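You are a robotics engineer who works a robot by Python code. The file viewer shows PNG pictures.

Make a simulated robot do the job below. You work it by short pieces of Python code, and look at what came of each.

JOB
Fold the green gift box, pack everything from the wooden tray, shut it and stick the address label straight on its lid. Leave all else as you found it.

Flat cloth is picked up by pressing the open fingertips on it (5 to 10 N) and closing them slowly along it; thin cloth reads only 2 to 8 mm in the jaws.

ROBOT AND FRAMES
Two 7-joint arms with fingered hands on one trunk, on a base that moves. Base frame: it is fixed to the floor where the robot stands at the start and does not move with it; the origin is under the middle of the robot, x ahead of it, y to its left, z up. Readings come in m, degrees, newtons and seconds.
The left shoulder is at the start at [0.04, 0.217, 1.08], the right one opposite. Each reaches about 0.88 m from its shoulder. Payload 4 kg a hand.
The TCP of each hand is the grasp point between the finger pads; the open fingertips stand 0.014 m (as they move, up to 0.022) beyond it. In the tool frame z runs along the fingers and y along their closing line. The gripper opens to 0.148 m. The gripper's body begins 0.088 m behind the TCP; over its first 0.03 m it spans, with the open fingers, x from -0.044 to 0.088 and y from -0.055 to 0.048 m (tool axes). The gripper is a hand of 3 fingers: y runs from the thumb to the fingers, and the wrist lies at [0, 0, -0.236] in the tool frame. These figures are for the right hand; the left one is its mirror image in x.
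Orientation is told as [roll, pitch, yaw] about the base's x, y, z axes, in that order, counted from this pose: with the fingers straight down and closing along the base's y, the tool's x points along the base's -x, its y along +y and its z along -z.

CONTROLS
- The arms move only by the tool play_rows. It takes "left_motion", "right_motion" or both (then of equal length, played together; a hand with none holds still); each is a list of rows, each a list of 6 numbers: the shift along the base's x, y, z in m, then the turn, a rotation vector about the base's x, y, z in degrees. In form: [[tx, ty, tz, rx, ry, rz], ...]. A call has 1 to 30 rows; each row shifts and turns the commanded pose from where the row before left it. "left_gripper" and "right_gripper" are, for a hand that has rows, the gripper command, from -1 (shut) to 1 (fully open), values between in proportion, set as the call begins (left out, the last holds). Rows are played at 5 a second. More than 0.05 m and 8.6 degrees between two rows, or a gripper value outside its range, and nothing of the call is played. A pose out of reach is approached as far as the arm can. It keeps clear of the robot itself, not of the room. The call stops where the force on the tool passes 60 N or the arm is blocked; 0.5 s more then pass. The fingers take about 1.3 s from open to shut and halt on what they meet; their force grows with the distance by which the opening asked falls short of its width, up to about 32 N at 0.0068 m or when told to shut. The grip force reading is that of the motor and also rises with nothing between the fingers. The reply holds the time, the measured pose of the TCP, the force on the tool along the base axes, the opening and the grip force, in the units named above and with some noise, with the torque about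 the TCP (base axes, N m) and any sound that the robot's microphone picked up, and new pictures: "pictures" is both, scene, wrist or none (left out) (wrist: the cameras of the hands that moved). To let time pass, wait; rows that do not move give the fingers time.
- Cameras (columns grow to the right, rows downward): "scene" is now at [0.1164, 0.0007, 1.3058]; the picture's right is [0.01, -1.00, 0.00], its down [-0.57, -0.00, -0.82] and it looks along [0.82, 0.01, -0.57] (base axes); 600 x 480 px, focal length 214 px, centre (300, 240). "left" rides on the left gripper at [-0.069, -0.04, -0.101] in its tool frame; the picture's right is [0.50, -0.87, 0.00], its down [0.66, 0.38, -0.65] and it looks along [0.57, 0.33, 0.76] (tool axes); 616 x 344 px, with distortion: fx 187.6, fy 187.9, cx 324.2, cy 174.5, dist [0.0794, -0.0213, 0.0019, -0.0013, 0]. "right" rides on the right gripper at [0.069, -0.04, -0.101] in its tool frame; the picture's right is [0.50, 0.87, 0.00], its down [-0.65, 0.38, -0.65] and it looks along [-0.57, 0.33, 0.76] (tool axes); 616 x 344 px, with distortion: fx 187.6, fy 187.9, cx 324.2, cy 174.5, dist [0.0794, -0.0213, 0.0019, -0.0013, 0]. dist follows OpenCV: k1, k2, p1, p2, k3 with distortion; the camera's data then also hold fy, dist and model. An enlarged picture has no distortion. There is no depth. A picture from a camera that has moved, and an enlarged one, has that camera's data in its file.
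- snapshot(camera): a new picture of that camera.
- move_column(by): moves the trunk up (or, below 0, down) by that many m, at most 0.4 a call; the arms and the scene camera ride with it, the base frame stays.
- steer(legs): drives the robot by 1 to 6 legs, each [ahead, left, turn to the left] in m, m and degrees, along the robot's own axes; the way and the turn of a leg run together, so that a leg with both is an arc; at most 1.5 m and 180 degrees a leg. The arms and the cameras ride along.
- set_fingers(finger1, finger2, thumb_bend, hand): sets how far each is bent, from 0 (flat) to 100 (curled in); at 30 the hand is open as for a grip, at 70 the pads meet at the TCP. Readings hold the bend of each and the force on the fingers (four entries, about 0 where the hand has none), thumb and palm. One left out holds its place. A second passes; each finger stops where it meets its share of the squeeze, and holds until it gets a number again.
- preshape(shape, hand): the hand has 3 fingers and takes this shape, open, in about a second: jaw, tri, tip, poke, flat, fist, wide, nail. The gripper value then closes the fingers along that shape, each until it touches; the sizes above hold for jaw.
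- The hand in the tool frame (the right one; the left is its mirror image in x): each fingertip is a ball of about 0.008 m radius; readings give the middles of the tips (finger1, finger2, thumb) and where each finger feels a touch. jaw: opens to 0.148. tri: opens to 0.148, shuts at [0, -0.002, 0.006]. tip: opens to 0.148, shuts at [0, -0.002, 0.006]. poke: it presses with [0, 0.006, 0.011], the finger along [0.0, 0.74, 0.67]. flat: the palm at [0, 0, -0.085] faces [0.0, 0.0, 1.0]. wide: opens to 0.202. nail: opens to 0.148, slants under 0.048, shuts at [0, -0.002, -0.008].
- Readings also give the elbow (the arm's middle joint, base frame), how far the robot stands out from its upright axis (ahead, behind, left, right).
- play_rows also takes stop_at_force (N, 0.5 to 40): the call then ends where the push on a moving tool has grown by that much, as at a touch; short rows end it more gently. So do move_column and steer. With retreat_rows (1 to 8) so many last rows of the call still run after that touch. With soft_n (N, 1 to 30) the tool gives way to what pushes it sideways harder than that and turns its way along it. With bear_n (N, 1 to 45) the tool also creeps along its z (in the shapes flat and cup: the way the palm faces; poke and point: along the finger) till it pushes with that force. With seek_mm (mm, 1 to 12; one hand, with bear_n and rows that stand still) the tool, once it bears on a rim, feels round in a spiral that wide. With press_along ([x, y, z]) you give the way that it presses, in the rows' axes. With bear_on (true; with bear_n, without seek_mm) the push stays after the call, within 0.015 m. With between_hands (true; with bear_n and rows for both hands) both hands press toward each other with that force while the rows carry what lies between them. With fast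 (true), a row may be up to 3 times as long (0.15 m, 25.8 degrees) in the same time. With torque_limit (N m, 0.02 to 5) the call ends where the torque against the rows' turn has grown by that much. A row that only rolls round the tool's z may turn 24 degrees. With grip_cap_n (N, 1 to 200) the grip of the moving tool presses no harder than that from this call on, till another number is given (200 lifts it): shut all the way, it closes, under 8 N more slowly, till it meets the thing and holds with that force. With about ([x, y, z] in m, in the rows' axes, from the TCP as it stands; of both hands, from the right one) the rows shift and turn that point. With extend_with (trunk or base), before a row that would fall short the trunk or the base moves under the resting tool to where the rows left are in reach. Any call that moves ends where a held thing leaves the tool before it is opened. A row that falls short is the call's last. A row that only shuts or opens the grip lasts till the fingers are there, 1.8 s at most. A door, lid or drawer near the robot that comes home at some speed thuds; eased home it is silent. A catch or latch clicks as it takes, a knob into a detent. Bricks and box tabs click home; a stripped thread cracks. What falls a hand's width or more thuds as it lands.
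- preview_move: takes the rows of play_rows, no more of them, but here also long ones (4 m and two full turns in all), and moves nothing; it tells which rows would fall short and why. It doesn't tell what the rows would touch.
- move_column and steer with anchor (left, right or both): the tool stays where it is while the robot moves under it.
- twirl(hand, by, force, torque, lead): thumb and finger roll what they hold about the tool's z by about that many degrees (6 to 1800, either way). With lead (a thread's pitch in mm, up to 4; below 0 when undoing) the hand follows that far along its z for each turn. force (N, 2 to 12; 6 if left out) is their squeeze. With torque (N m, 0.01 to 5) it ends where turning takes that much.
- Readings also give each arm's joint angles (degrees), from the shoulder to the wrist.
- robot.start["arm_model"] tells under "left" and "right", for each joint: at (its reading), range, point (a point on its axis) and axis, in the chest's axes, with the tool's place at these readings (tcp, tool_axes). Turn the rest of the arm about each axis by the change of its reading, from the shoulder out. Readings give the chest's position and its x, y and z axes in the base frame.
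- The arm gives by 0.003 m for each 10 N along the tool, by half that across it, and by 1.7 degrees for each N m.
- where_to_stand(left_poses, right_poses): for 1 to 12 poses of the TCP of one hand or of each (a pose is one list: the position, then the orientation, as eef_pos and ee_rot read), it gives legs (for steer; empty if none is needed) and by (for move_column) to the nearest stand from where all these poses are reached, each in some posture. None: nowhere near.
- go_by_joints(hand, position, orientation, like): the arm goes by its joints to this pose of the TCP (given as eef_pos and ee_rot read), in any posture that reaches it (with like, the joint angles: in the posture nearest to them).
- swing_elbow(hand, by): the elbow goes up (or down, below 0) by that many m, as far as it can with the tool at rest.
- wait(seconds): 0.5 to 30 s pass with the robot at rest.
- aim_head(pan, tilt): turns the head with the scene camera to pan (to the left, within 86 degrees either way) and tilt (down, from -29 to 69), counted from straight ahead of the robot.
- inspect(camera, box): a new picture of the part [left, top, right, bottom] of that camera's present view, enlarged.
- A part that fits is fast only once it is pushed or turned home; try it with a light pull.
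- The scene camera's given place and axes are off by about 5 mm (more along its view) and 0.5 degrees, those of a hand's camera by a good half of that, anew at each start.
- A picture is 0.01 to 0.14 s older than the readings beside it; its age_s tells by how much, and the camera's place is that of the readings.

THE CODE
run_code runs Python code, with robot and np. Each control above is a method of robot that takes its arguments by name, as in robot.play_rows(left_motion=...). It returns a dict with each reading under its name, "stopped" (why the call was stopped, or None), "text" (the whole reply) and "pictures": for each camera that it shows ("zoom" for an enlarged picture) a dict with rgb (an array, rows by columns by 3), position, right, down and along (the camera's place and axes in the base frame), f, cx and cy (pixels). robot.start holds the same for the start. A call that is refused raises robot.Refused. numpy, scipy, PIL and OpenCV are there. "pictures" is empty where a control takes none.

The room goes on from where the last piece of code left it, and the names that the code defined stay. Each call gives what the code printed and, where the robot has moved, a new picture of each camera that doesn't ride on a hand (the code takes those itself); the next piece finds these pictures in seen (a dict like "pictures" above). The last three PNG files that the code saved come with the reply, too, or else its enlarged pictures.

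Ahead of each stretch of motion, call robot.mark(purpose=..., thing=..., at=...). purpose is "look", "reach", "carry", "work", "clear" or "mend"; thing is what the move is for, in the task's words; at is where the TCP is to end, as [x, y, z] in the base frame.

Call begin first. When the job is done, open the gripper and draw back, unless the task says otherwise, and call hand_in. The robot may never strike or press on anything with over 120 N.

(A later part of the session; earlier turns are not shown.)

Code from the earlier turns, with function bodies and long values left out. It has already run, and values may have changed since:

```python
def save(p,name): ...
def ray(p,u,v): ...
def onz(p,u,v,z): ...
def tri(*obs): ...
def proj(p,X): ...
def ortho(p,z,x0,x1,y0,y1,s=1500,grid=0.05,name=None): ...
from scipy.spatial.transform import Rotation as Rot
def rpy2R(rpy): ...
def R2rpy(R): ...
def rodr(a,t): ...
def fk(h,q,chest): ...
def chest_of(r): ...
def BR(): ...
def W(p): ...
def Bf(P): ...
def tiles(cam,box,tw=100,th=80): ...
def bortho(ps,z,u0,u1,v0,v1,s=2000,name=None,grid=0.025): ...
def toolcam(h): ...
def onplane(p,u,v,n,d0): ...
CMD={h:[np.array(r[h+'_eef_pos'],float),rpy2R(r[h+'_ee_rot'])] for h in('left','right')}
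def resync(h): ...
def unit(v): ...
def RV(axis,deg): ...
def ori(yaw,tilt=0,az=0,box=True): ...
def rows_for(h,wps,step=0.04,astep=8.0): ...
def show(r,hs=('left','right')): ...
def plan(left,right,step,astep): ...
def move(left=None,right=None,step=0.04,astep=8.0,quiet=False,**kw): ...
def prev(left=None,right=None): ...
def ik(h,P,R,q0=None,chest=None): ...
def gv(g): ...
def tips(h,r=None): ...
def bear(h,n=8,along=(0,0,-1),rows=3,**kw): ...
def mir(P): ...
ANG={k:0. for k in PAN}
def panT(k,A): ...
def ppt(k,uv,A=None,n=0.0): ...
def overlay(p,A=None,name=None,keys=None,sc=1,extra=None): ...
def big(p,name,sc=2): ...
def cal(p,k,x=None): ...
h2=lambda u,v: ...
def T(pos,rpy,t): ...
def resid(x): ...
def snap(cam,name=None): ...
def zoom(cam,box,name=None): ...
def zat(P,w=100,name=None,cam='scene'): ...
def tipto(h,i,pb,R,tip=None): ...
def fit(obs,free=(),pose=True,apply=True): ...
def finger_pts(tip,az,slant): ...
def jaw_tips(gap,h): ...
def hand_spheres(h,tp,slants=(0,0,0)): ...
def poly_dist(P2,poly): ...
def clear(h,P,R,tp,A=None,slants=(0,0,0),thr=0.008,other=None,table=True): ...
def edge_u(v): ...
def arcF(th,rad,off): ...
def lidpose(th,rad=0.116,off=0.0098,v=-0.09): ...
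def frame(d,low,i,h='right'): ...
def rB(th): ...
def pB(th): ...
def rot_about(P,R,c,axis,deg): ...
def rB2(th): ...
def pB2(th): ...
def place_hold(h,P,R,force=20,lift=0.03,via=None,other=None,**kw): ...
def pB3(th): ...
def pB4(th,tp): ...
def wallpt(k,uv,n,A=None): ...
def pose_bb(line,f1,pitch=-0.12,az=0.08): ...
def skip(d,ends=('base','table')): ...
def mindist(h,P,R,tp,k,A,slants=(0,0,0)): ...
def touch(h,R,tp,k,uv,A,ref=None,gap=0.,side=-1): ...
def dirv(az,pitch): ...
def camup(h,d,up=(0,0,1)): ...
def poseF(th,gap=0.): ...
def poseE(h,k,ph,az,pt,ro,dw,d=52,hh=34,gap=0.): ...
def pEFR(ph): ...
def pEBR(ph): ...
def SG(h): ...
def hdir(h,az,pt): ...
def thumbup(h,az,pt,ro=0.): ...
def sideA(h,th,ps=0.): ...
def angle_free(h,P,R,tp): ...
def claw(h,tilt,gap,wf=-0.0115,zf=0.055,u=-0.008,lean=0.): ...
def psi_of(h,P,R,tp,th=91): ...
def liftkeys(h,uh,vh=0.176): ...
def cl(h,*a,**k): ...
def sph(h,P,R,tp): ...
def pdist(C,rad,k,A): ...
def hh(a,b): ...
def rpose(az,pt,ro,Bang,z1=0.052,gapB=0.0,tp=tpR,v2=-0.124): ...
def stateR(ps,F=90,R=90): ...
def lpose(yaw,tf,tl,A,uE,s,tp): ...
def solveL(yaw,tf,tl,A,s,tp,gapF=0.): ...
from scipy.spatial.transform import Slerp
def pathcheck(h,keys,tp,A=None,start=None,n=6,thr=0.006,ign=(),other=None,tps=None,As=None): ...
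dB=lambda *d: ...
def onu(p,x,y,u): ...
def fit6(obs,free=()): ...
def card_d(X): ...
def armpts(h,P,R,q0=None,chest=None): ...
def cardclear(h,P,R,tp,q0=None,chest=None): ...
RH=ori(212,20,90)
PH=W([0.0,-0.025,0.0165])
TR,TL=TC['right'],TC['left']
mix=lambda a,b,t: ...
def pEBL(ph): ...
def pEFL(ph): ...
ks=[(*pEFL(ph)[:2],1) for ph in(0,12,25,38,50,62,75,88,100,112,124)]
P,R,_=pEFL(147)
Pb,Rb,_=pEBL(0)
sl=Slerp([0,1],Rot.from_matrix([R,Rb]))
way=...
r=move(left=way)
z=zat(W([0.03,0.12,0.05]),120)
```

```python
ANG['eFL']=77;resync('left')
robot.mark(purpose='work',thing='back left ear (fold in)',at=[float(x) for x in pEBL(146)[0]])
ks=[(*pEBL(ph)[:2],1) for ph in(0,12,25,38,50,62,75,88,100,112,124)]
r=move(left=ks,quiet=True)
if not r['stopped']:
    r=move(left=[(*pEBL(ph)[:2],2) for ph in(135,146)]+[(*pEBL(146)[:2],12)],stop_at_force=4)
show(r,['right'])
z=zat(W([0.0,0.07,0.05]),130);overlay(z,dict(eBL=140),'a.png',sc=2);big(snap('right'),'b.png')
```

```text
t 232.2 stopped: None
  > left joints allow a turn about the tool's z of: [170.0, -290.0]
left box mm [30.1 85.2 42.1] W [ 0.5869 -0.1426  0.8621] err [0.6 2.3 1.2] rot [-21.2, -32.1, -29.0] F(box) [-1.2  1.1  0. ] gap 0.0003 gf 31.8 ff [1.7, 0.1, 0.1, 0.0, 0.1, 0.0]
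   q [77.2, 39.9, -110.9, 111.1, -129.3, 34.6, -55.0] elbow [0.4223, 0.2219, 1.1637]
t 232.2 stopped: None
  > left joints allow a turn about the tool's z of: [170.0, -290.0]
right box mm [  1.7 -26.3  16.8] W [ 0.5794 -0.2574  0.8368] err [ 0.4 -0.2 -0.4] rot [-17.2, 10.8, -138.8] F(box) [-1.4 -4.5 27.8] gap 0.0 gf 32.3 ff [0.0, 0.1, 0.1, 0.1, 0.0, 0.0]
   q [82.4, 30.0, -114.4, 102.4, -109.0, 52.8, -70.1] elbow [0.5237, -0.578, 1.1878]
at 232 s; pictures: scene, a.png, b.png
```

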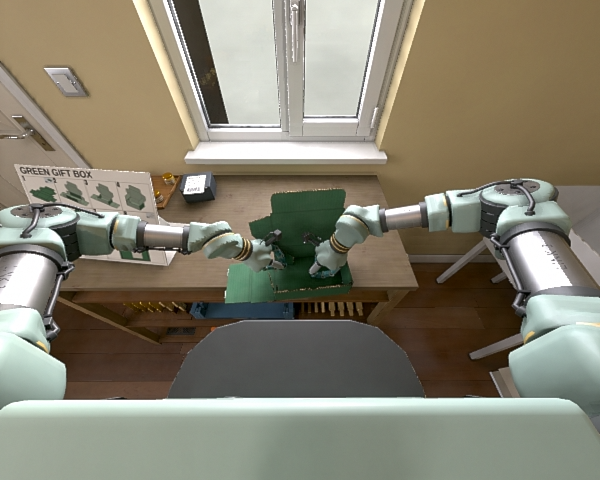

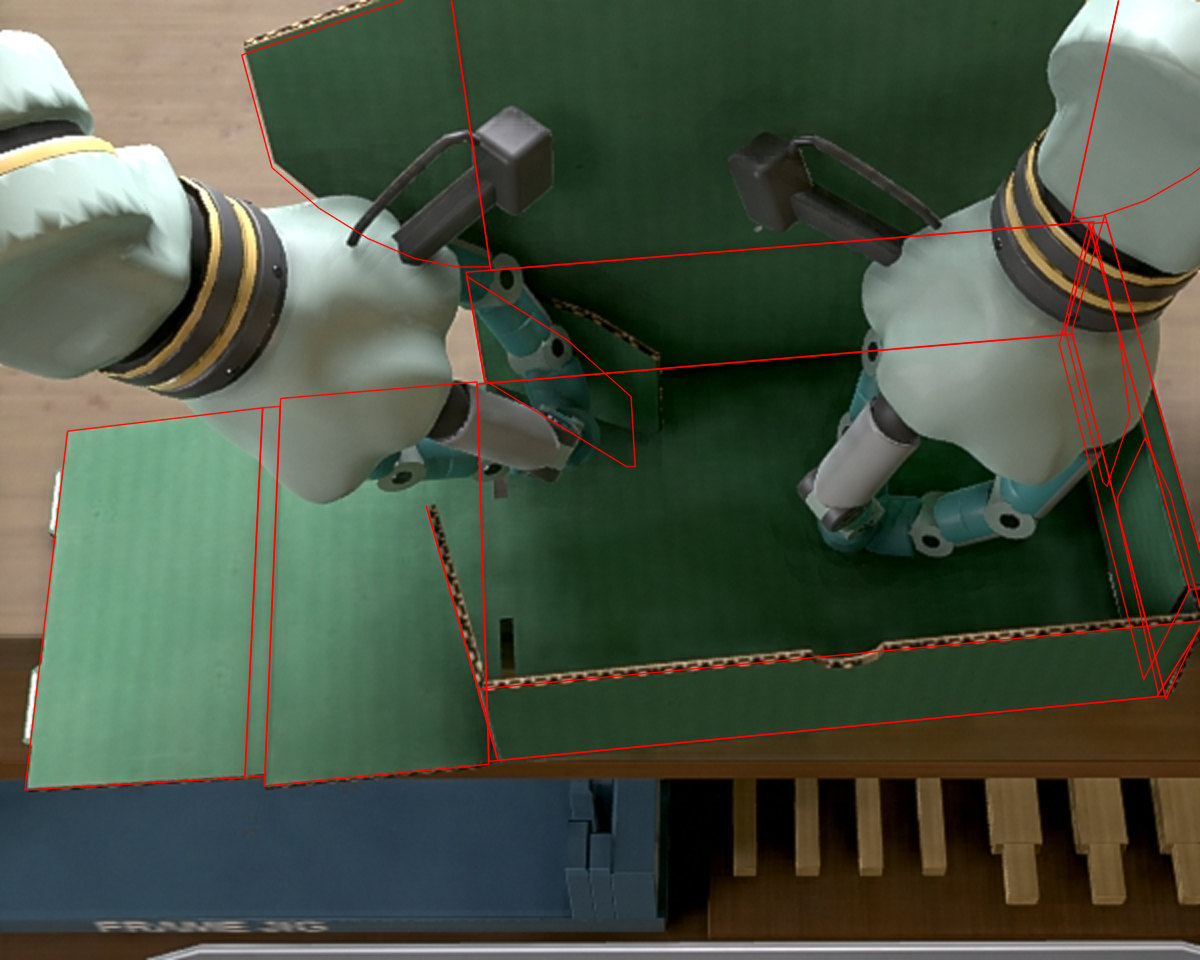

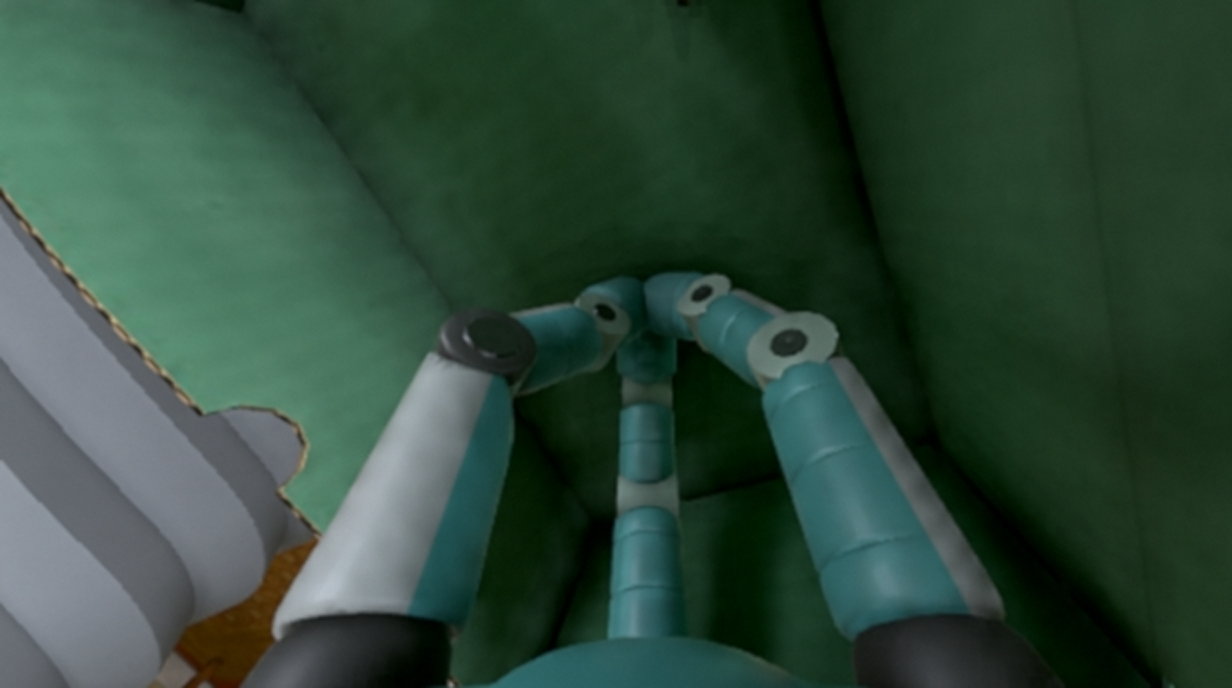

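```python
ANG.update(eBL=83,B=90)
def liftL(K):
    out=[]
    for (u,v,z),az,pt,ro in K:
        R=thumbup('left',az,pt,ro);out.append((W(np.array([u,v,z])/1000)-R@[0,0,0.006],R))
    return out
Kpre=[((-40,200,42),76,-25,10),((-92,188,22),62,-10,15),((-104,184,-8),56,-2,15),((-92,178,-23),55,0,15)]
K=[((-60,170,-23),55,0,15),((-60,170,0),55,0,15),((-58,170,14),56,0,14),((-46,170,30),62,-3,10),((-30,164,50),72,-8,5),((-18,148,64),80,-10,0),((-14,129,68),84,-10,0)]
kp=liftL(Kpre);kl=liftL(K)
Pl,Rl=CMD['left'];sl=Slerp([0,1],Rot.from_matrix([Rl,kp[0][1]]))
way=[(W([0.016,0.120,0.048]),sl(0.15).as_matrix(),2),(W([0.010,0.178,0.05]),sl(0.55).as_matrix(),3)]+kp+kl[:1]
pathcheck('left',way,TL,thr=0.01,ign=('eBL',))
q=None
for P,R in kl:
    th=angle_free('left',P,R,TL);A=sideA('left',th or 0);q,e,_=ik('left',P,R,q if q is not None else [20,50,-60,110,-80,40,-120]);print(th,clear('left',P,R,TL,A,thr=0.006),q.round(),round(e,4))
prev(left=way+kl[1:])
gL=0.05
CKL=[(80,0.058,4),(65,0.06,5),(50,0.06,7),(35,0.06,8),(20,0.06,8),(8,0.056,8),(2,0.046,8),(0,0.034,8),(0,0.023,8)]
for tilt,zf,lean in CKL:
    P,R,tp=claw('left',tilt,gL,-0.0115,zf,-0.014,lean);ps=psi_of('left',P,R,tp,91);A=sideA('left',91,ps[0] or 0);A.update(eFL=91,eBL=91);q,e,_=ik('left',P,R,q)
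    print(tilt,zf,ps,(Bf(P+tp@R.T)*1000).round().astype(int).tolist(),{k:v for k,v in clear('left',P,R,tp,A,thr=0.01).items() if not k.endswith(('eFL','eBL'))},hh(sph('left',P,R,tp),sph('right',PH,RH,TR)),q.round())
```

```text
0 tips [[22, 116, 44], [15, 120, 40], [13, 113, 47]] {'th2-eFL': 9}  q [76, 47, -111, 112, -116, 28, -58] e 0.0
1 tips [[16, 174, 45], [7, 175, 43], [10, 171, 51]] {}  q [61, 59, -97, 108, -72, 25, -84] e 0.0
2 tips [[-36, 202, 39], [-45, 199, 40], [-38, 199, 47]] {}  q [33, 66, -76, 112, -42, 20, -93] e 0.0
3 tips [[-89, 190, 18], [-97, 185, 20], [-90, 189, 28]] {}  q [-15, 52, -34, 113, -26, 21, -121] e 0.0
4 tips [[-101, 186, -12], [-109, 181, -10], [-103, 186, -3]] {}  q [-22, 39, -26, 102, -28, 34, -136] e 0.0
5 tips [[-89, 180, -27], [-96, 175, -25], [-91, 180, -18]] {}  q [-20, 35, -26, 97, -28, 39, -139] e 0.0
6 tips [[-57, 172, -27], [-64, 167, -25], [-59, 172, -18]] {'thtip-L': 9, 'th3-L': 9, 'th2-L': 6, 'th2-Ls': 2, 'th3-Ls': 9, 'th2-Li': -2, 'th1-Li': 1}  q [-14, 35, -28, 94, -29, 37, -136] e 0.0
3.0 {'th2-Ls': 5, 'th1-Li': 0, 'th2-Li': 0} [ -17.   29.  -19.   94.  -47.   42. -124.] 0.0
17.0 {'th3-L': 5, 'thtip-L': 3, 'th2-Ls': 4, 'th1-Li': 1, 'th2-Li': 1} [ -18.   31.  -19.  100.  -46.   37. -120.] 0.0
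28.0 {'f2tip-L': 5, 'th3-L': 4, 'thtip-L': 1, 'th1-Li': 2, 'th2-Li': 4} [ -18.   33.  -19.  102.  -46.   36. -118.] 0.0
40.0 {'f2tip-L': 4, 'th3-L': 4, 'thtip-L': 0, 'th3-Ls': 4, 'thtip-Ls': 3, 'th1-Li': 6} [ -12.   40.  -24.  104.  -49.   35. -112.] 0.0
55.0 {'f1tip-L': 6, 'f2tip-L': 3, 'th3-L': 6, 'thtip-L': 0, 'f2tip-Ls': 5, 'th3-Ls': 5, 'thtip-Ls': 0, 'th3-Li': 5, 'thtip-Li': 2} [   0.   47.  -33.  104.  -56.   38. -105.] 0.0
72.0 {'f1tip-L': 5, 'f2tip-L': 3, 'thtip-L': 1, 'f1tip-Ls': 6, 'f2tip-Ls': 5, 'thtip-Ls': 1, 'thtip-Li': 2} [  11.   48.  -38.  101.  -62.   46. -105.] 0.0
87.0 {'f13-eFL': 1, 'f1tip-eFL': -5, 'f23-eFL': 0, 'f2tip-eFL': -7, 'th3-eFL': 4, 'thtip-eFL': -1, 'f1tip-L': 2, 'f2tip-L': 1, 'thtip-L': 1, 'f1tip-Ls': 5, 'f2tip-Ls': 5, 'thtip-Ls': 1, 'thtip-Li': 3} [  16.   46.  -42.   99.  -64.   49. -104.] 0.0
every row is in reach
left fingertips at the last pose, as now bent (base frame): [[0.541, -0.103, 0.885], [0.532, -0.106, 0.884], [0.536, -0.107, 0.893]]
80 0.058 (np.float64(13.0), 24) [[15, 125, 60], [-43, 125, 56], [-17, 116, 107]] {'f13-L': 9, 'f1tip-L': 2, 'f23-L': 9, 'f2tip-L': 2, 'f1tip-Ls': 10, 'th3-Li': 7, 'thtip-Li': 0} (100, 'thtip', 'cam') [  20.   45.  -44.   96.  -65.   56. -110.]
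65 0.06 (np.float64(41.0), 22) [[14, 125, 62], [-42, 125, 58], [-18, 104, 105]] {'f13-L': 8, 'f1tip-L': 2, 'f23-L': 8, 'f2tip-L': 2, 'f1tip-Ls': 8, 'th3-Li': 8, 'thtip-Li': 1} (91, 'thtip', 'cam') [ 27.  49. -50. 108. -87.  49. -81.]
50 0.06 (np.float64(69.0), 21) [[14, 125, 63], [-42, 125, 57], [-19, 93, 98]] {'f13-L': 7, 'f1tip-L': 2, 'f23-L': 7, 'f2tip-L': 2, 'f13-Ls': 10, 'f1tip-Ls': 8, 'th3-Li': 7, 'thtip-Li': 0} (85, 'thtip', 'cam') [  34.   48.  -54.  117. -117.   58.  -56.]
35 0.06 (np.float64(95.0), 22) [[14, 125, 64], [-42, 125, 56], [-18, 84, 88]] {'f13-L': 6, 'f1tip-L': 2, 'f23-L': 6, 'f2tip-L': 2, 'f13-Ls': 8, 'f1tip-Ls': 8, 'th3-Li': 6, 'thtip-Li': 0} (79, 'th1', 'cam') [  44.   44.  -61.  122. -138.   76.  -42.]
20 0.06 (np.float64(115.0), 27) [[14, 125, 64], [-42, 125, 56], [-16, 78, 77]] {'f13-L': 4, 'f1tip-L': 2, 'f22-L': 9, 'f23-L': 4, 'f2tip-L': 2, 'f13-Ls': 7, 'f1tip-Ls': 8, 'f22-Ls': 10, 'f23-Ls': 9, 'th3-Li': 5, 'thtip-Li': 0} (64, 'th1', 'cam') [  55.   38.  -72.  123. -150.   95.  -36.]
8 0.056 (np.float64(135.0), 32) [[14, 125, 60], [-42, 125, 52], [-15, 76, 63]] {'f12-L': 6, 'f13-L': 3, 'f1tip-L': 2, 'f22-L': 4, 'f23-L': 3, 'f2tip-L': 2, 'f12-Ls': 6, 'f13-Ls': 6, 'f22-Ls': 6, 'f23-Ls': 8, 'th3-Li': 5, 'thtip-Li': 1} (46, 'cam', 'cam') [  63.   31.  -82.  120. -155.  107.  -33.]
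2 0.046 (np.float64(149.0), 41) [[14, 125, 50], [-42, 125, 42], [-14, 76, 48]] {'f12-L': 2, 'f13-L': 2, 'f1tip-L': 2, 'f22-L': 2, 'f23-L': 2, 'f2tip-L': 1, 'f12-Ls': 4, 'f13-Ls': 8, 'f22-Ls': 8, 'th3-Li': 4, 'thtip-Li': 1} (28, 'cam', 'cam') [  65.   27.  -86.  116. -158.  112.  -33.]
0 0.034 (np.float64(157.0), 51) [[14, 125, 38], [-42, 125, 30], [-14, 75, 34]] {'f12-L': 1, 'f13-L': 1, 'f1tip-L': 1, 'f22-L': 1, 'f23-L': 1, 'f2tip-L': 1, 'f12-Ls': 8, 'th2-Li': 9, 'th3-Li': 4, 'thtip-Li': 2} (20, 'cam', 'cam') [  65.   25.  -88.  114. -159.  112.  -33.]
0 0.023 (np.float64(161.0), 60) [[14, 125, 27], [-42, 125, 19], [-14, 75, 23]] {'f12-L': 1, 'f13-L': 1, 'f1tip-L': 1, 'f21-L': 10, 'f22-L': 1, 'f23-L': 1, 'f2tip-L': 1, 'th2-Li': 8, 'th3-Li': 4, 'thtip-Li': 2} (18, 'cam', 'cam') [  64.   25.  -88.  114. -160.  111.  -33.]
at 232 s; pictures: scene
```

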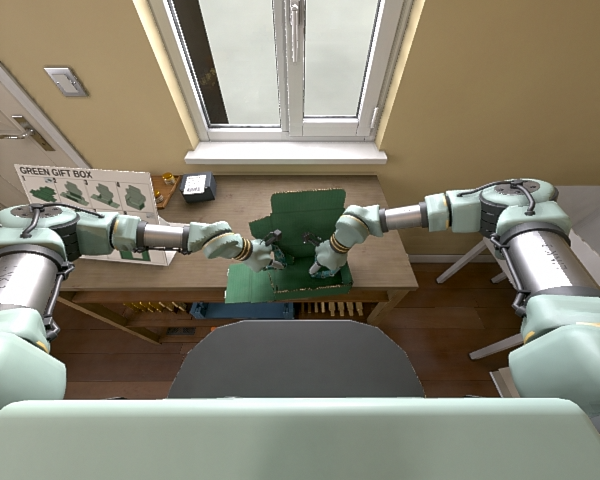

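```python
K=[((-58,170,-26),55,0,15),((-58,170,0),55,0,15),((-57,170,14),56,0,14),((-46,170,30),62,-3,10),((-32,164,50),72,-8,5),((-22,147,62),80,-10,0),((-19,128,63),86,-10,0)]
Kpre[-1]=((-92,178,-26),55,0,15);kp=liftL(Kpre);kl=liftL(K)
way=[(W([0.016,0.120,0.048]),sl(0.15).as_matrix(),2),(W([0.010,0.178,0.05]),sl(0.55).as_matrix(),2)]+kp+kl[:1]
robot.mark(purpose='reach',thing='left side wall (from below)',at=[float(x) for x in kl[0][0]])
r=move(left=way)
z=zat(W([0.0,0.14,0.03]),150);overlay(z,ANG,'a.png',sc=2);big(snap('left'),'b.png')
```

```text
t 236.4 stopped: None
  > left joints allow a turn about the tool's z of: [50.0, -360.0]
left box mm [-60.4 177.3 -26. ] W [ 0.4811 -0.0685  0.794 ] err [0.5 2.6 0. ] rot [-90.4, 14.9, 45.6] F(box) [-3.9  0.6 -0.7] gap 0.0003 gf 31.9 ff [0.1, 0.0, 0.1, 0.0, 3.5, 0.0]
   q [-13.4, 36.1, -30.1, 93.5, -23.9, 37.7, -140.1] elbow [0.0886, 0.1844, 0.9423]
at 236 s; pictures: scene, a.png, b.png
```

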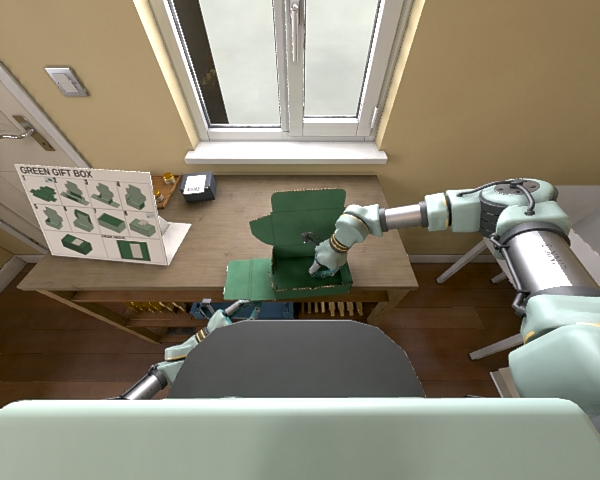

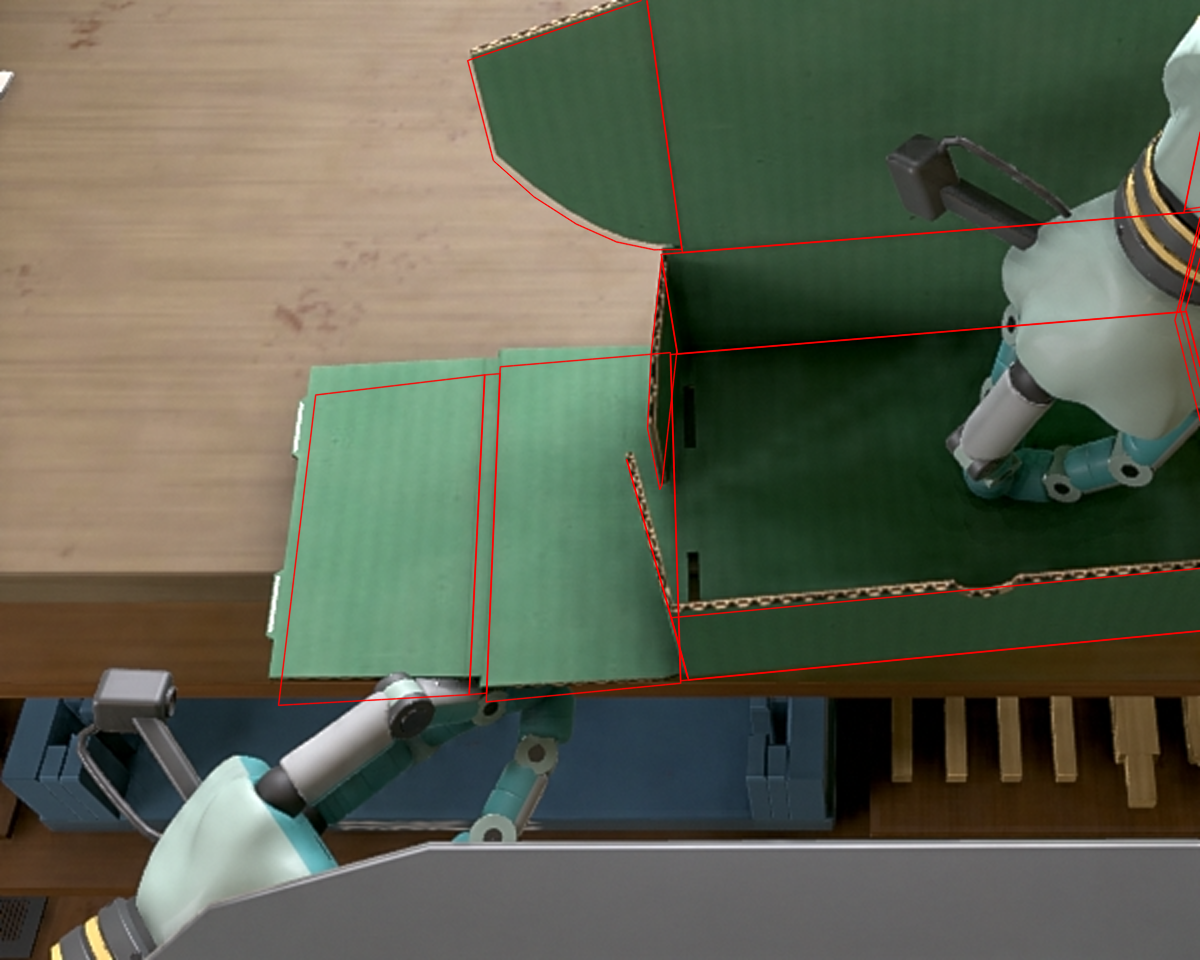

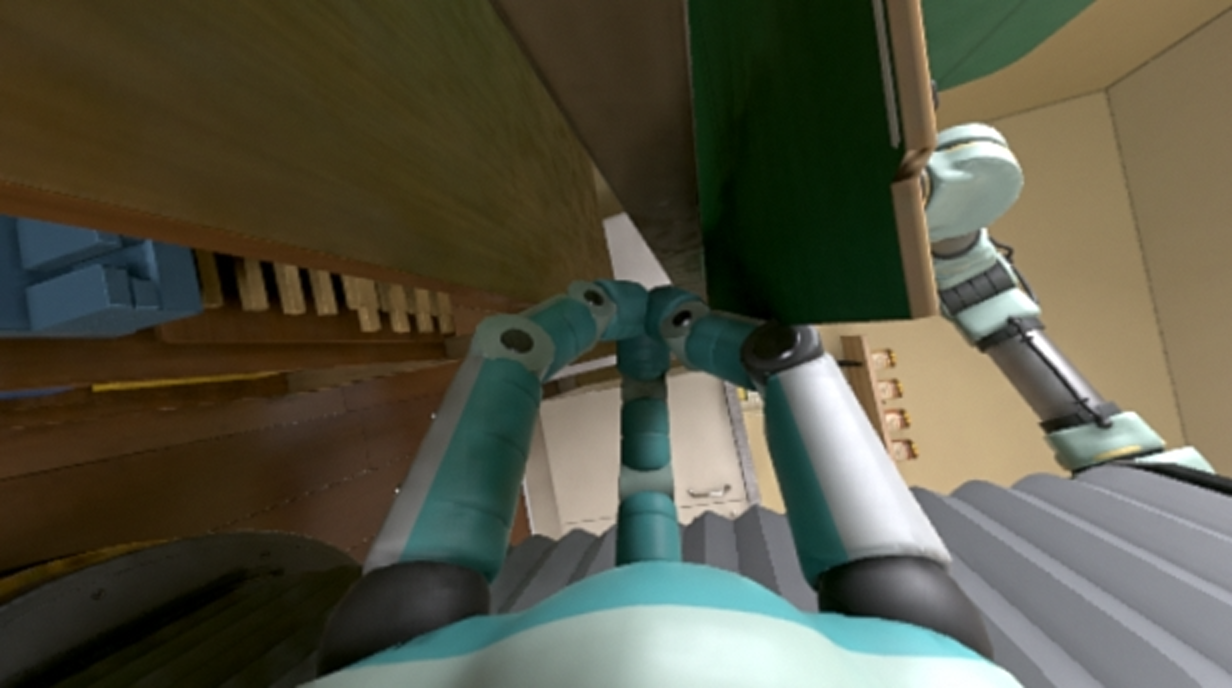

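```python
resync('left')
K=[((-61,170,-4),53,0,15),((-60,170,13),53,0,14),((-50,170,29),59,-3,10),((-34,164,49),70,-8,5),((-23,147,61),80,-10,0),((-19,128,63),86,-10,0)]
kl=liftL(K)
robot.mark(purpose='work',thing='left side wall (fold up)',at=[float(x) for x in kl[-1][0]])
r=move(left=[(*k,2) for k in kl]);show(r,['right'])
ANG.update(L=88,eFL=89,eBL=89)
z=zat(W([0.0,0.09,0.06]),150);overlay(z,ANG,'a.png',sc=2);big(snap('right'),'b.png')
```

```text
t 239.3 stopped: None
  > left joints allow a turn about the tool's z of: [70.0, -360.0]
left box mm [-21.2 135.   64. ] W [ 0.5274 -0.103   0.884 ] err [-2.   0.7 -0. ] rot [-79.5, 0.1, 14.5] F(box) [-0.4  1.4  1.8] gap 0.0003 gf 32.0 ff [0.1, 0.1, 0.1, 0.0, 0.0, 0.1]
   q [28.8, 52.7, -63.8, 99.8, -41.2, 40.7, -117.7] elbow [0.2614, 0.2694, 1.0363]
t 239.3 stopped: None
  > left joints allow a turn about the tool's z of: [70.0, -360.0]
right box mm [  2.2 -26.4  17.8] W [ 0.5799 -0.2574  0.8378] err [ 0.9 -0.2  0.6] rot [-17.1, 10.9, -138.8] F(box) [ 0.8 -4.5 26.7] gap 0.0 gf 32.5 ff [0.0, 0.0, 0.0, 0.0, 0.0, 0.1]
   q [82.6, 30.0, -114.3, 102.4, -108.9, 52.8, -70.2] elbow [0.5249, -0.5777, 1.1884]
at 239 s; pictures: scene, a.png, b.png
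```

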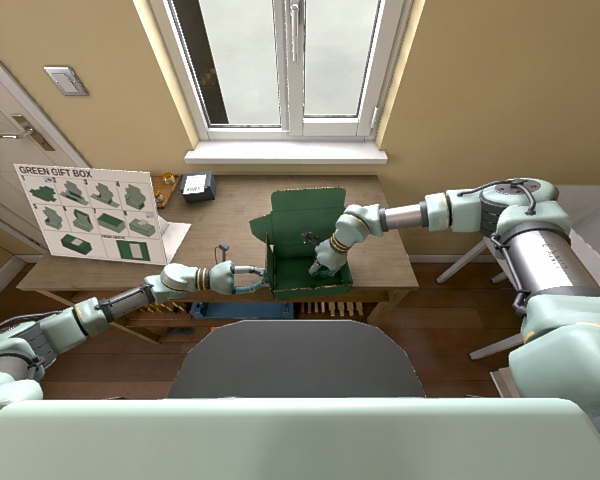

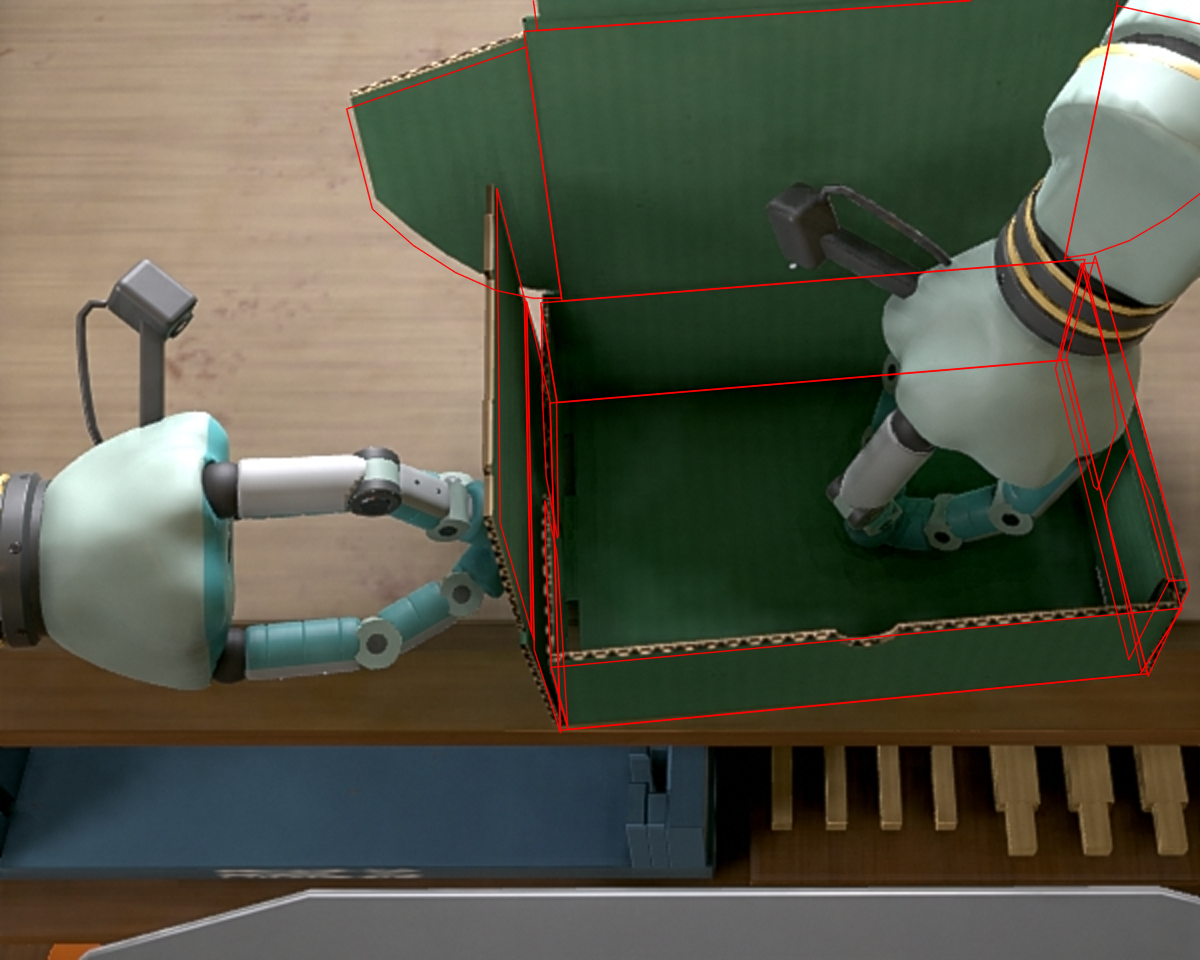

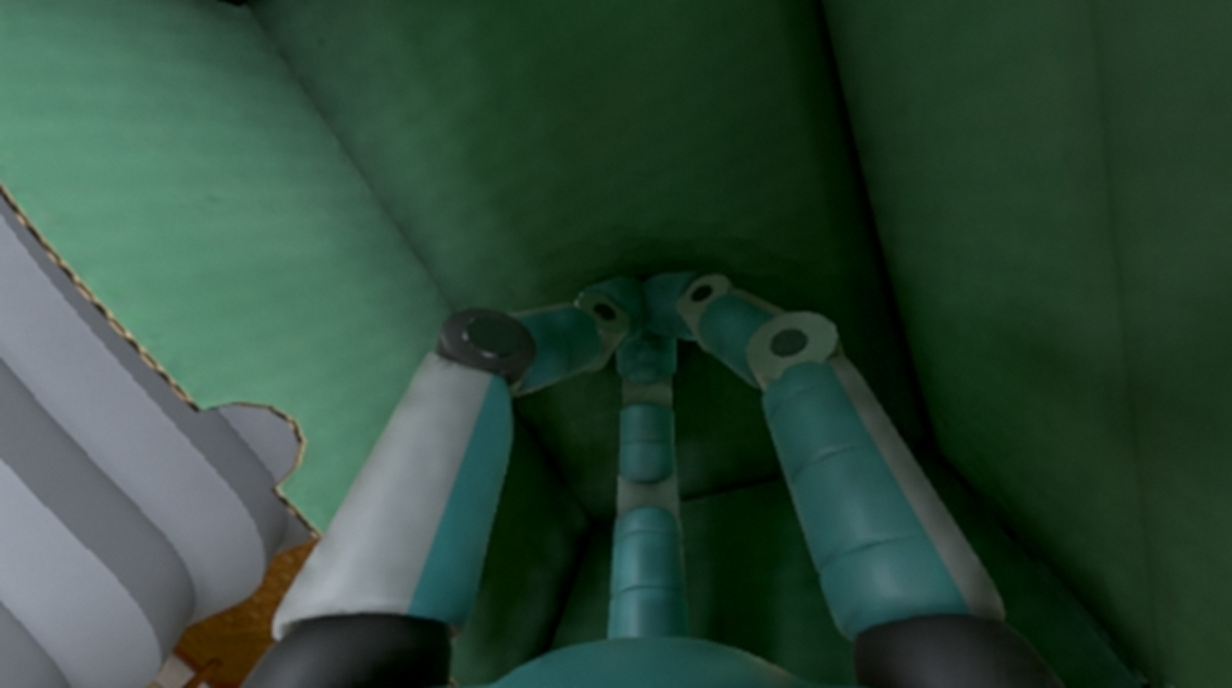

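```python
resync('left');ANG.update(B=88,F=86)
CKL=[(80,0.056,2),(65,0.06,3),(50,0.06,4),(35,0.06,4),(20,0.06,4),(8,0.056,4),(2,0.046,3),(0,0.034,2),(0,0.023,1)]
ck=[claw('left',t,gL,-0.011,zf,-0.016,le)[:2] for t,zf,le in CKL]
tp=jaw_tips(gL,'left')
print(hh(sph('left',*ck[-1],tp),sph('right',PH,RH,TR)),clear('left',*ck[-1],tp,dict(L=90,Ls=81,Li=81),thr=0.012));prev(left=ck)
robot.mark(purpose='work',thing='left inner wall (roll over the ears)',at=[float(x) for x in ck[-1][0]])
r=move(left=[(*ck[0],4)]+[(*k,2) for k in ck[1:5]],left_gripper=gv(gL));print((Bf(tips('left'))*1000).round())
z=zat(W([0.0,0.07,0.06]),130);overlay(z,dict(L=90,Ls=57,Li=57),'a.png',sc=2);big(snap('left'),'b.png')
```

```text
(20, 'cam', 'cam') {'cam-lid': 6, 'f21-eFL': 12, 'f22-eFL': 2, 'f23-eFL': 3, 'f2tip-eFL': 3, 'f11-eBL': 12, 'f12-eBL': 1, 'f13-eBL': 2, 'f1tip-eBL': 2, 'f11-L': 9, 'f12-L': -1, 'f13-L': 0, 'f1tip-L': 0, 'f21-L': 9, 'f22-L': -1, 'f23-L': 0, 'f2tip-L': 0, 'f11-Ls': 11, 'f12-Ls': 11, 'f21-Ls': 10, 'f22-Ls': 12, 'th2-Li': 9, 'th3-Li': 6, 'thtip-Li': 3}
every row is in reach
left fingertips at the last pose, as now bent (base frame): [[0.544, -0.125, 0.845], [0.535, -0.126, 0.844], [0.54, -0.134, 0.845]]
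t 242.5 stopped: None
  > left joints allow a turn about the tool's z of: [190.0, -230.0]
left box mm [-15.4 109.6  73.5] W [ 0.5378 -0.1269  0.8935] err [ 1.7 -1.2  2.2] rot [-20.2, -4.0, 10.3] F(box) [-0.2 -1.4  3. ] gap 0.0508 gf 0.1 ff [0.0, 0.1, 0.0, 0.0, 3.0, 0.1]
   q [91.1, 34.7, -117.9, 121.0, -126.1, 54.5, -6.3] elbow [0.4515, 0.1965, 1.233]
[[ 14. 122.  64.]
 [-44. 123.  60.]
 [-16.  75.  80.]]
at 243 s; pictures: scene, a.png, b.png
```

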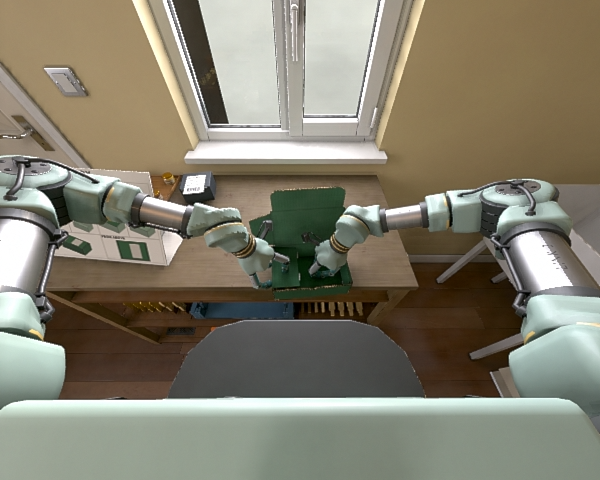

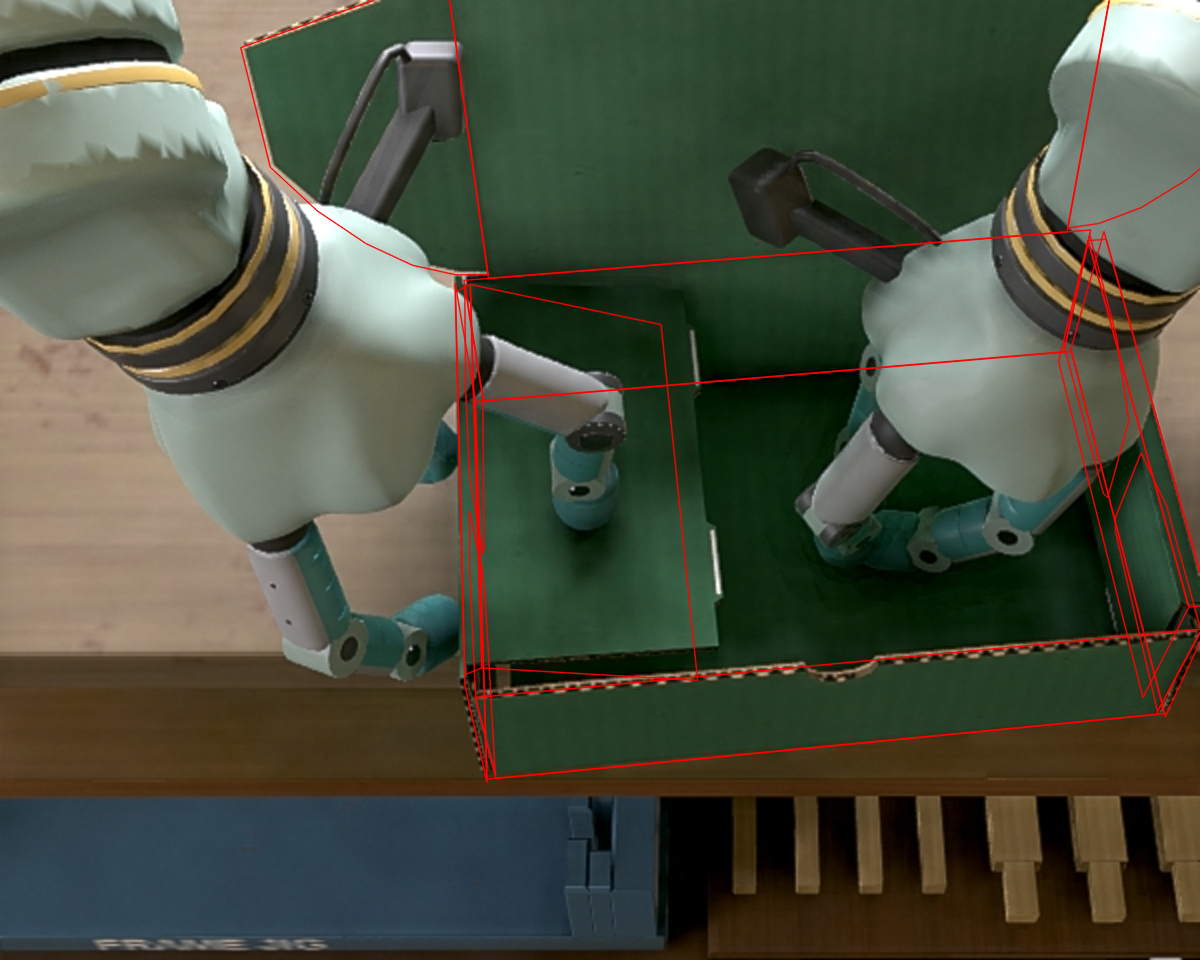

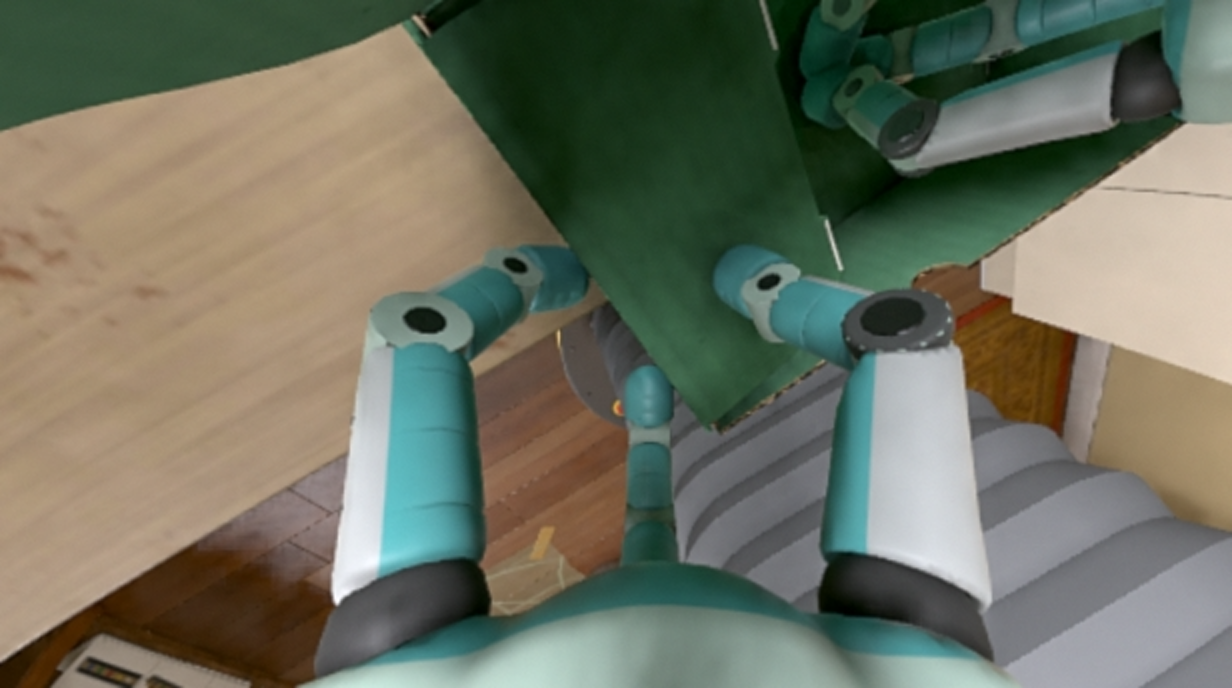

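```python
ck=[claw('left',t,gL,-0.012,zf,-0.018,le)[:2] for t,zf,le in CKL]
r=move(left=[(*k,2) for k in ck[5:]],stop_at_force=9);print((Bf(tips('left'))*1000).round());show(r,['right'])
z=zat(W([0.0,0.07,0.04]),110);overlay(z,dict(L=90,Ls=81,Li=81),'a.png',sc=2);big(snap('left'),'b.png');big(snap('right'),'c.png')
```

```text
t 244.9 stopped: None
  > left joints allow a turn about the tool's z of: [170.0, -220.0]
left box mm [-17.2 105.5  30.8] W [ 0.5367 -0.1313  0.8508] err [ 1.5 -3.3  1.8] rot [0.0, -1.0, 10.4] F(box) [-0.3 -0.4  2.3] gap 0.0498 gf 0.0 ff [0.0, 0.0, 0.0, 0.0, 1.9, 0.0]
   q [91.8, 18.2, -123.2, 110.1, -120.9, 69.2, -8.4] elbow [0.503, 0.1046, 1.2402]
[[ 11. 121.  25.]
 [-47. 122.  24.]
 [-17.  71.  25.]]
t 244.9 stopped: None
  > left joints allow a turn about the tool's z of: [170.0, -220.0]
right box mm [  2.3 -26.7  17.5] W [ 0.58   -0.2577  0.8375] err [ 1.  -0.5  0.3] rot [-17.3, 11.3, -139.0] F(box) [-0.2 -2.9 28. ] gap 0.0 gf 32.2 ff [0.1, 0.1, 0.1, 0.0, 0.1, 0.1]
   q [82.4, 30.1, -114.3, 102.6, -109.4, 52.5, -69.6] elbow [0.5262, -0.5786, 1.189]
at 245 s; pictures: scene, a.png, b.png, c.png
```

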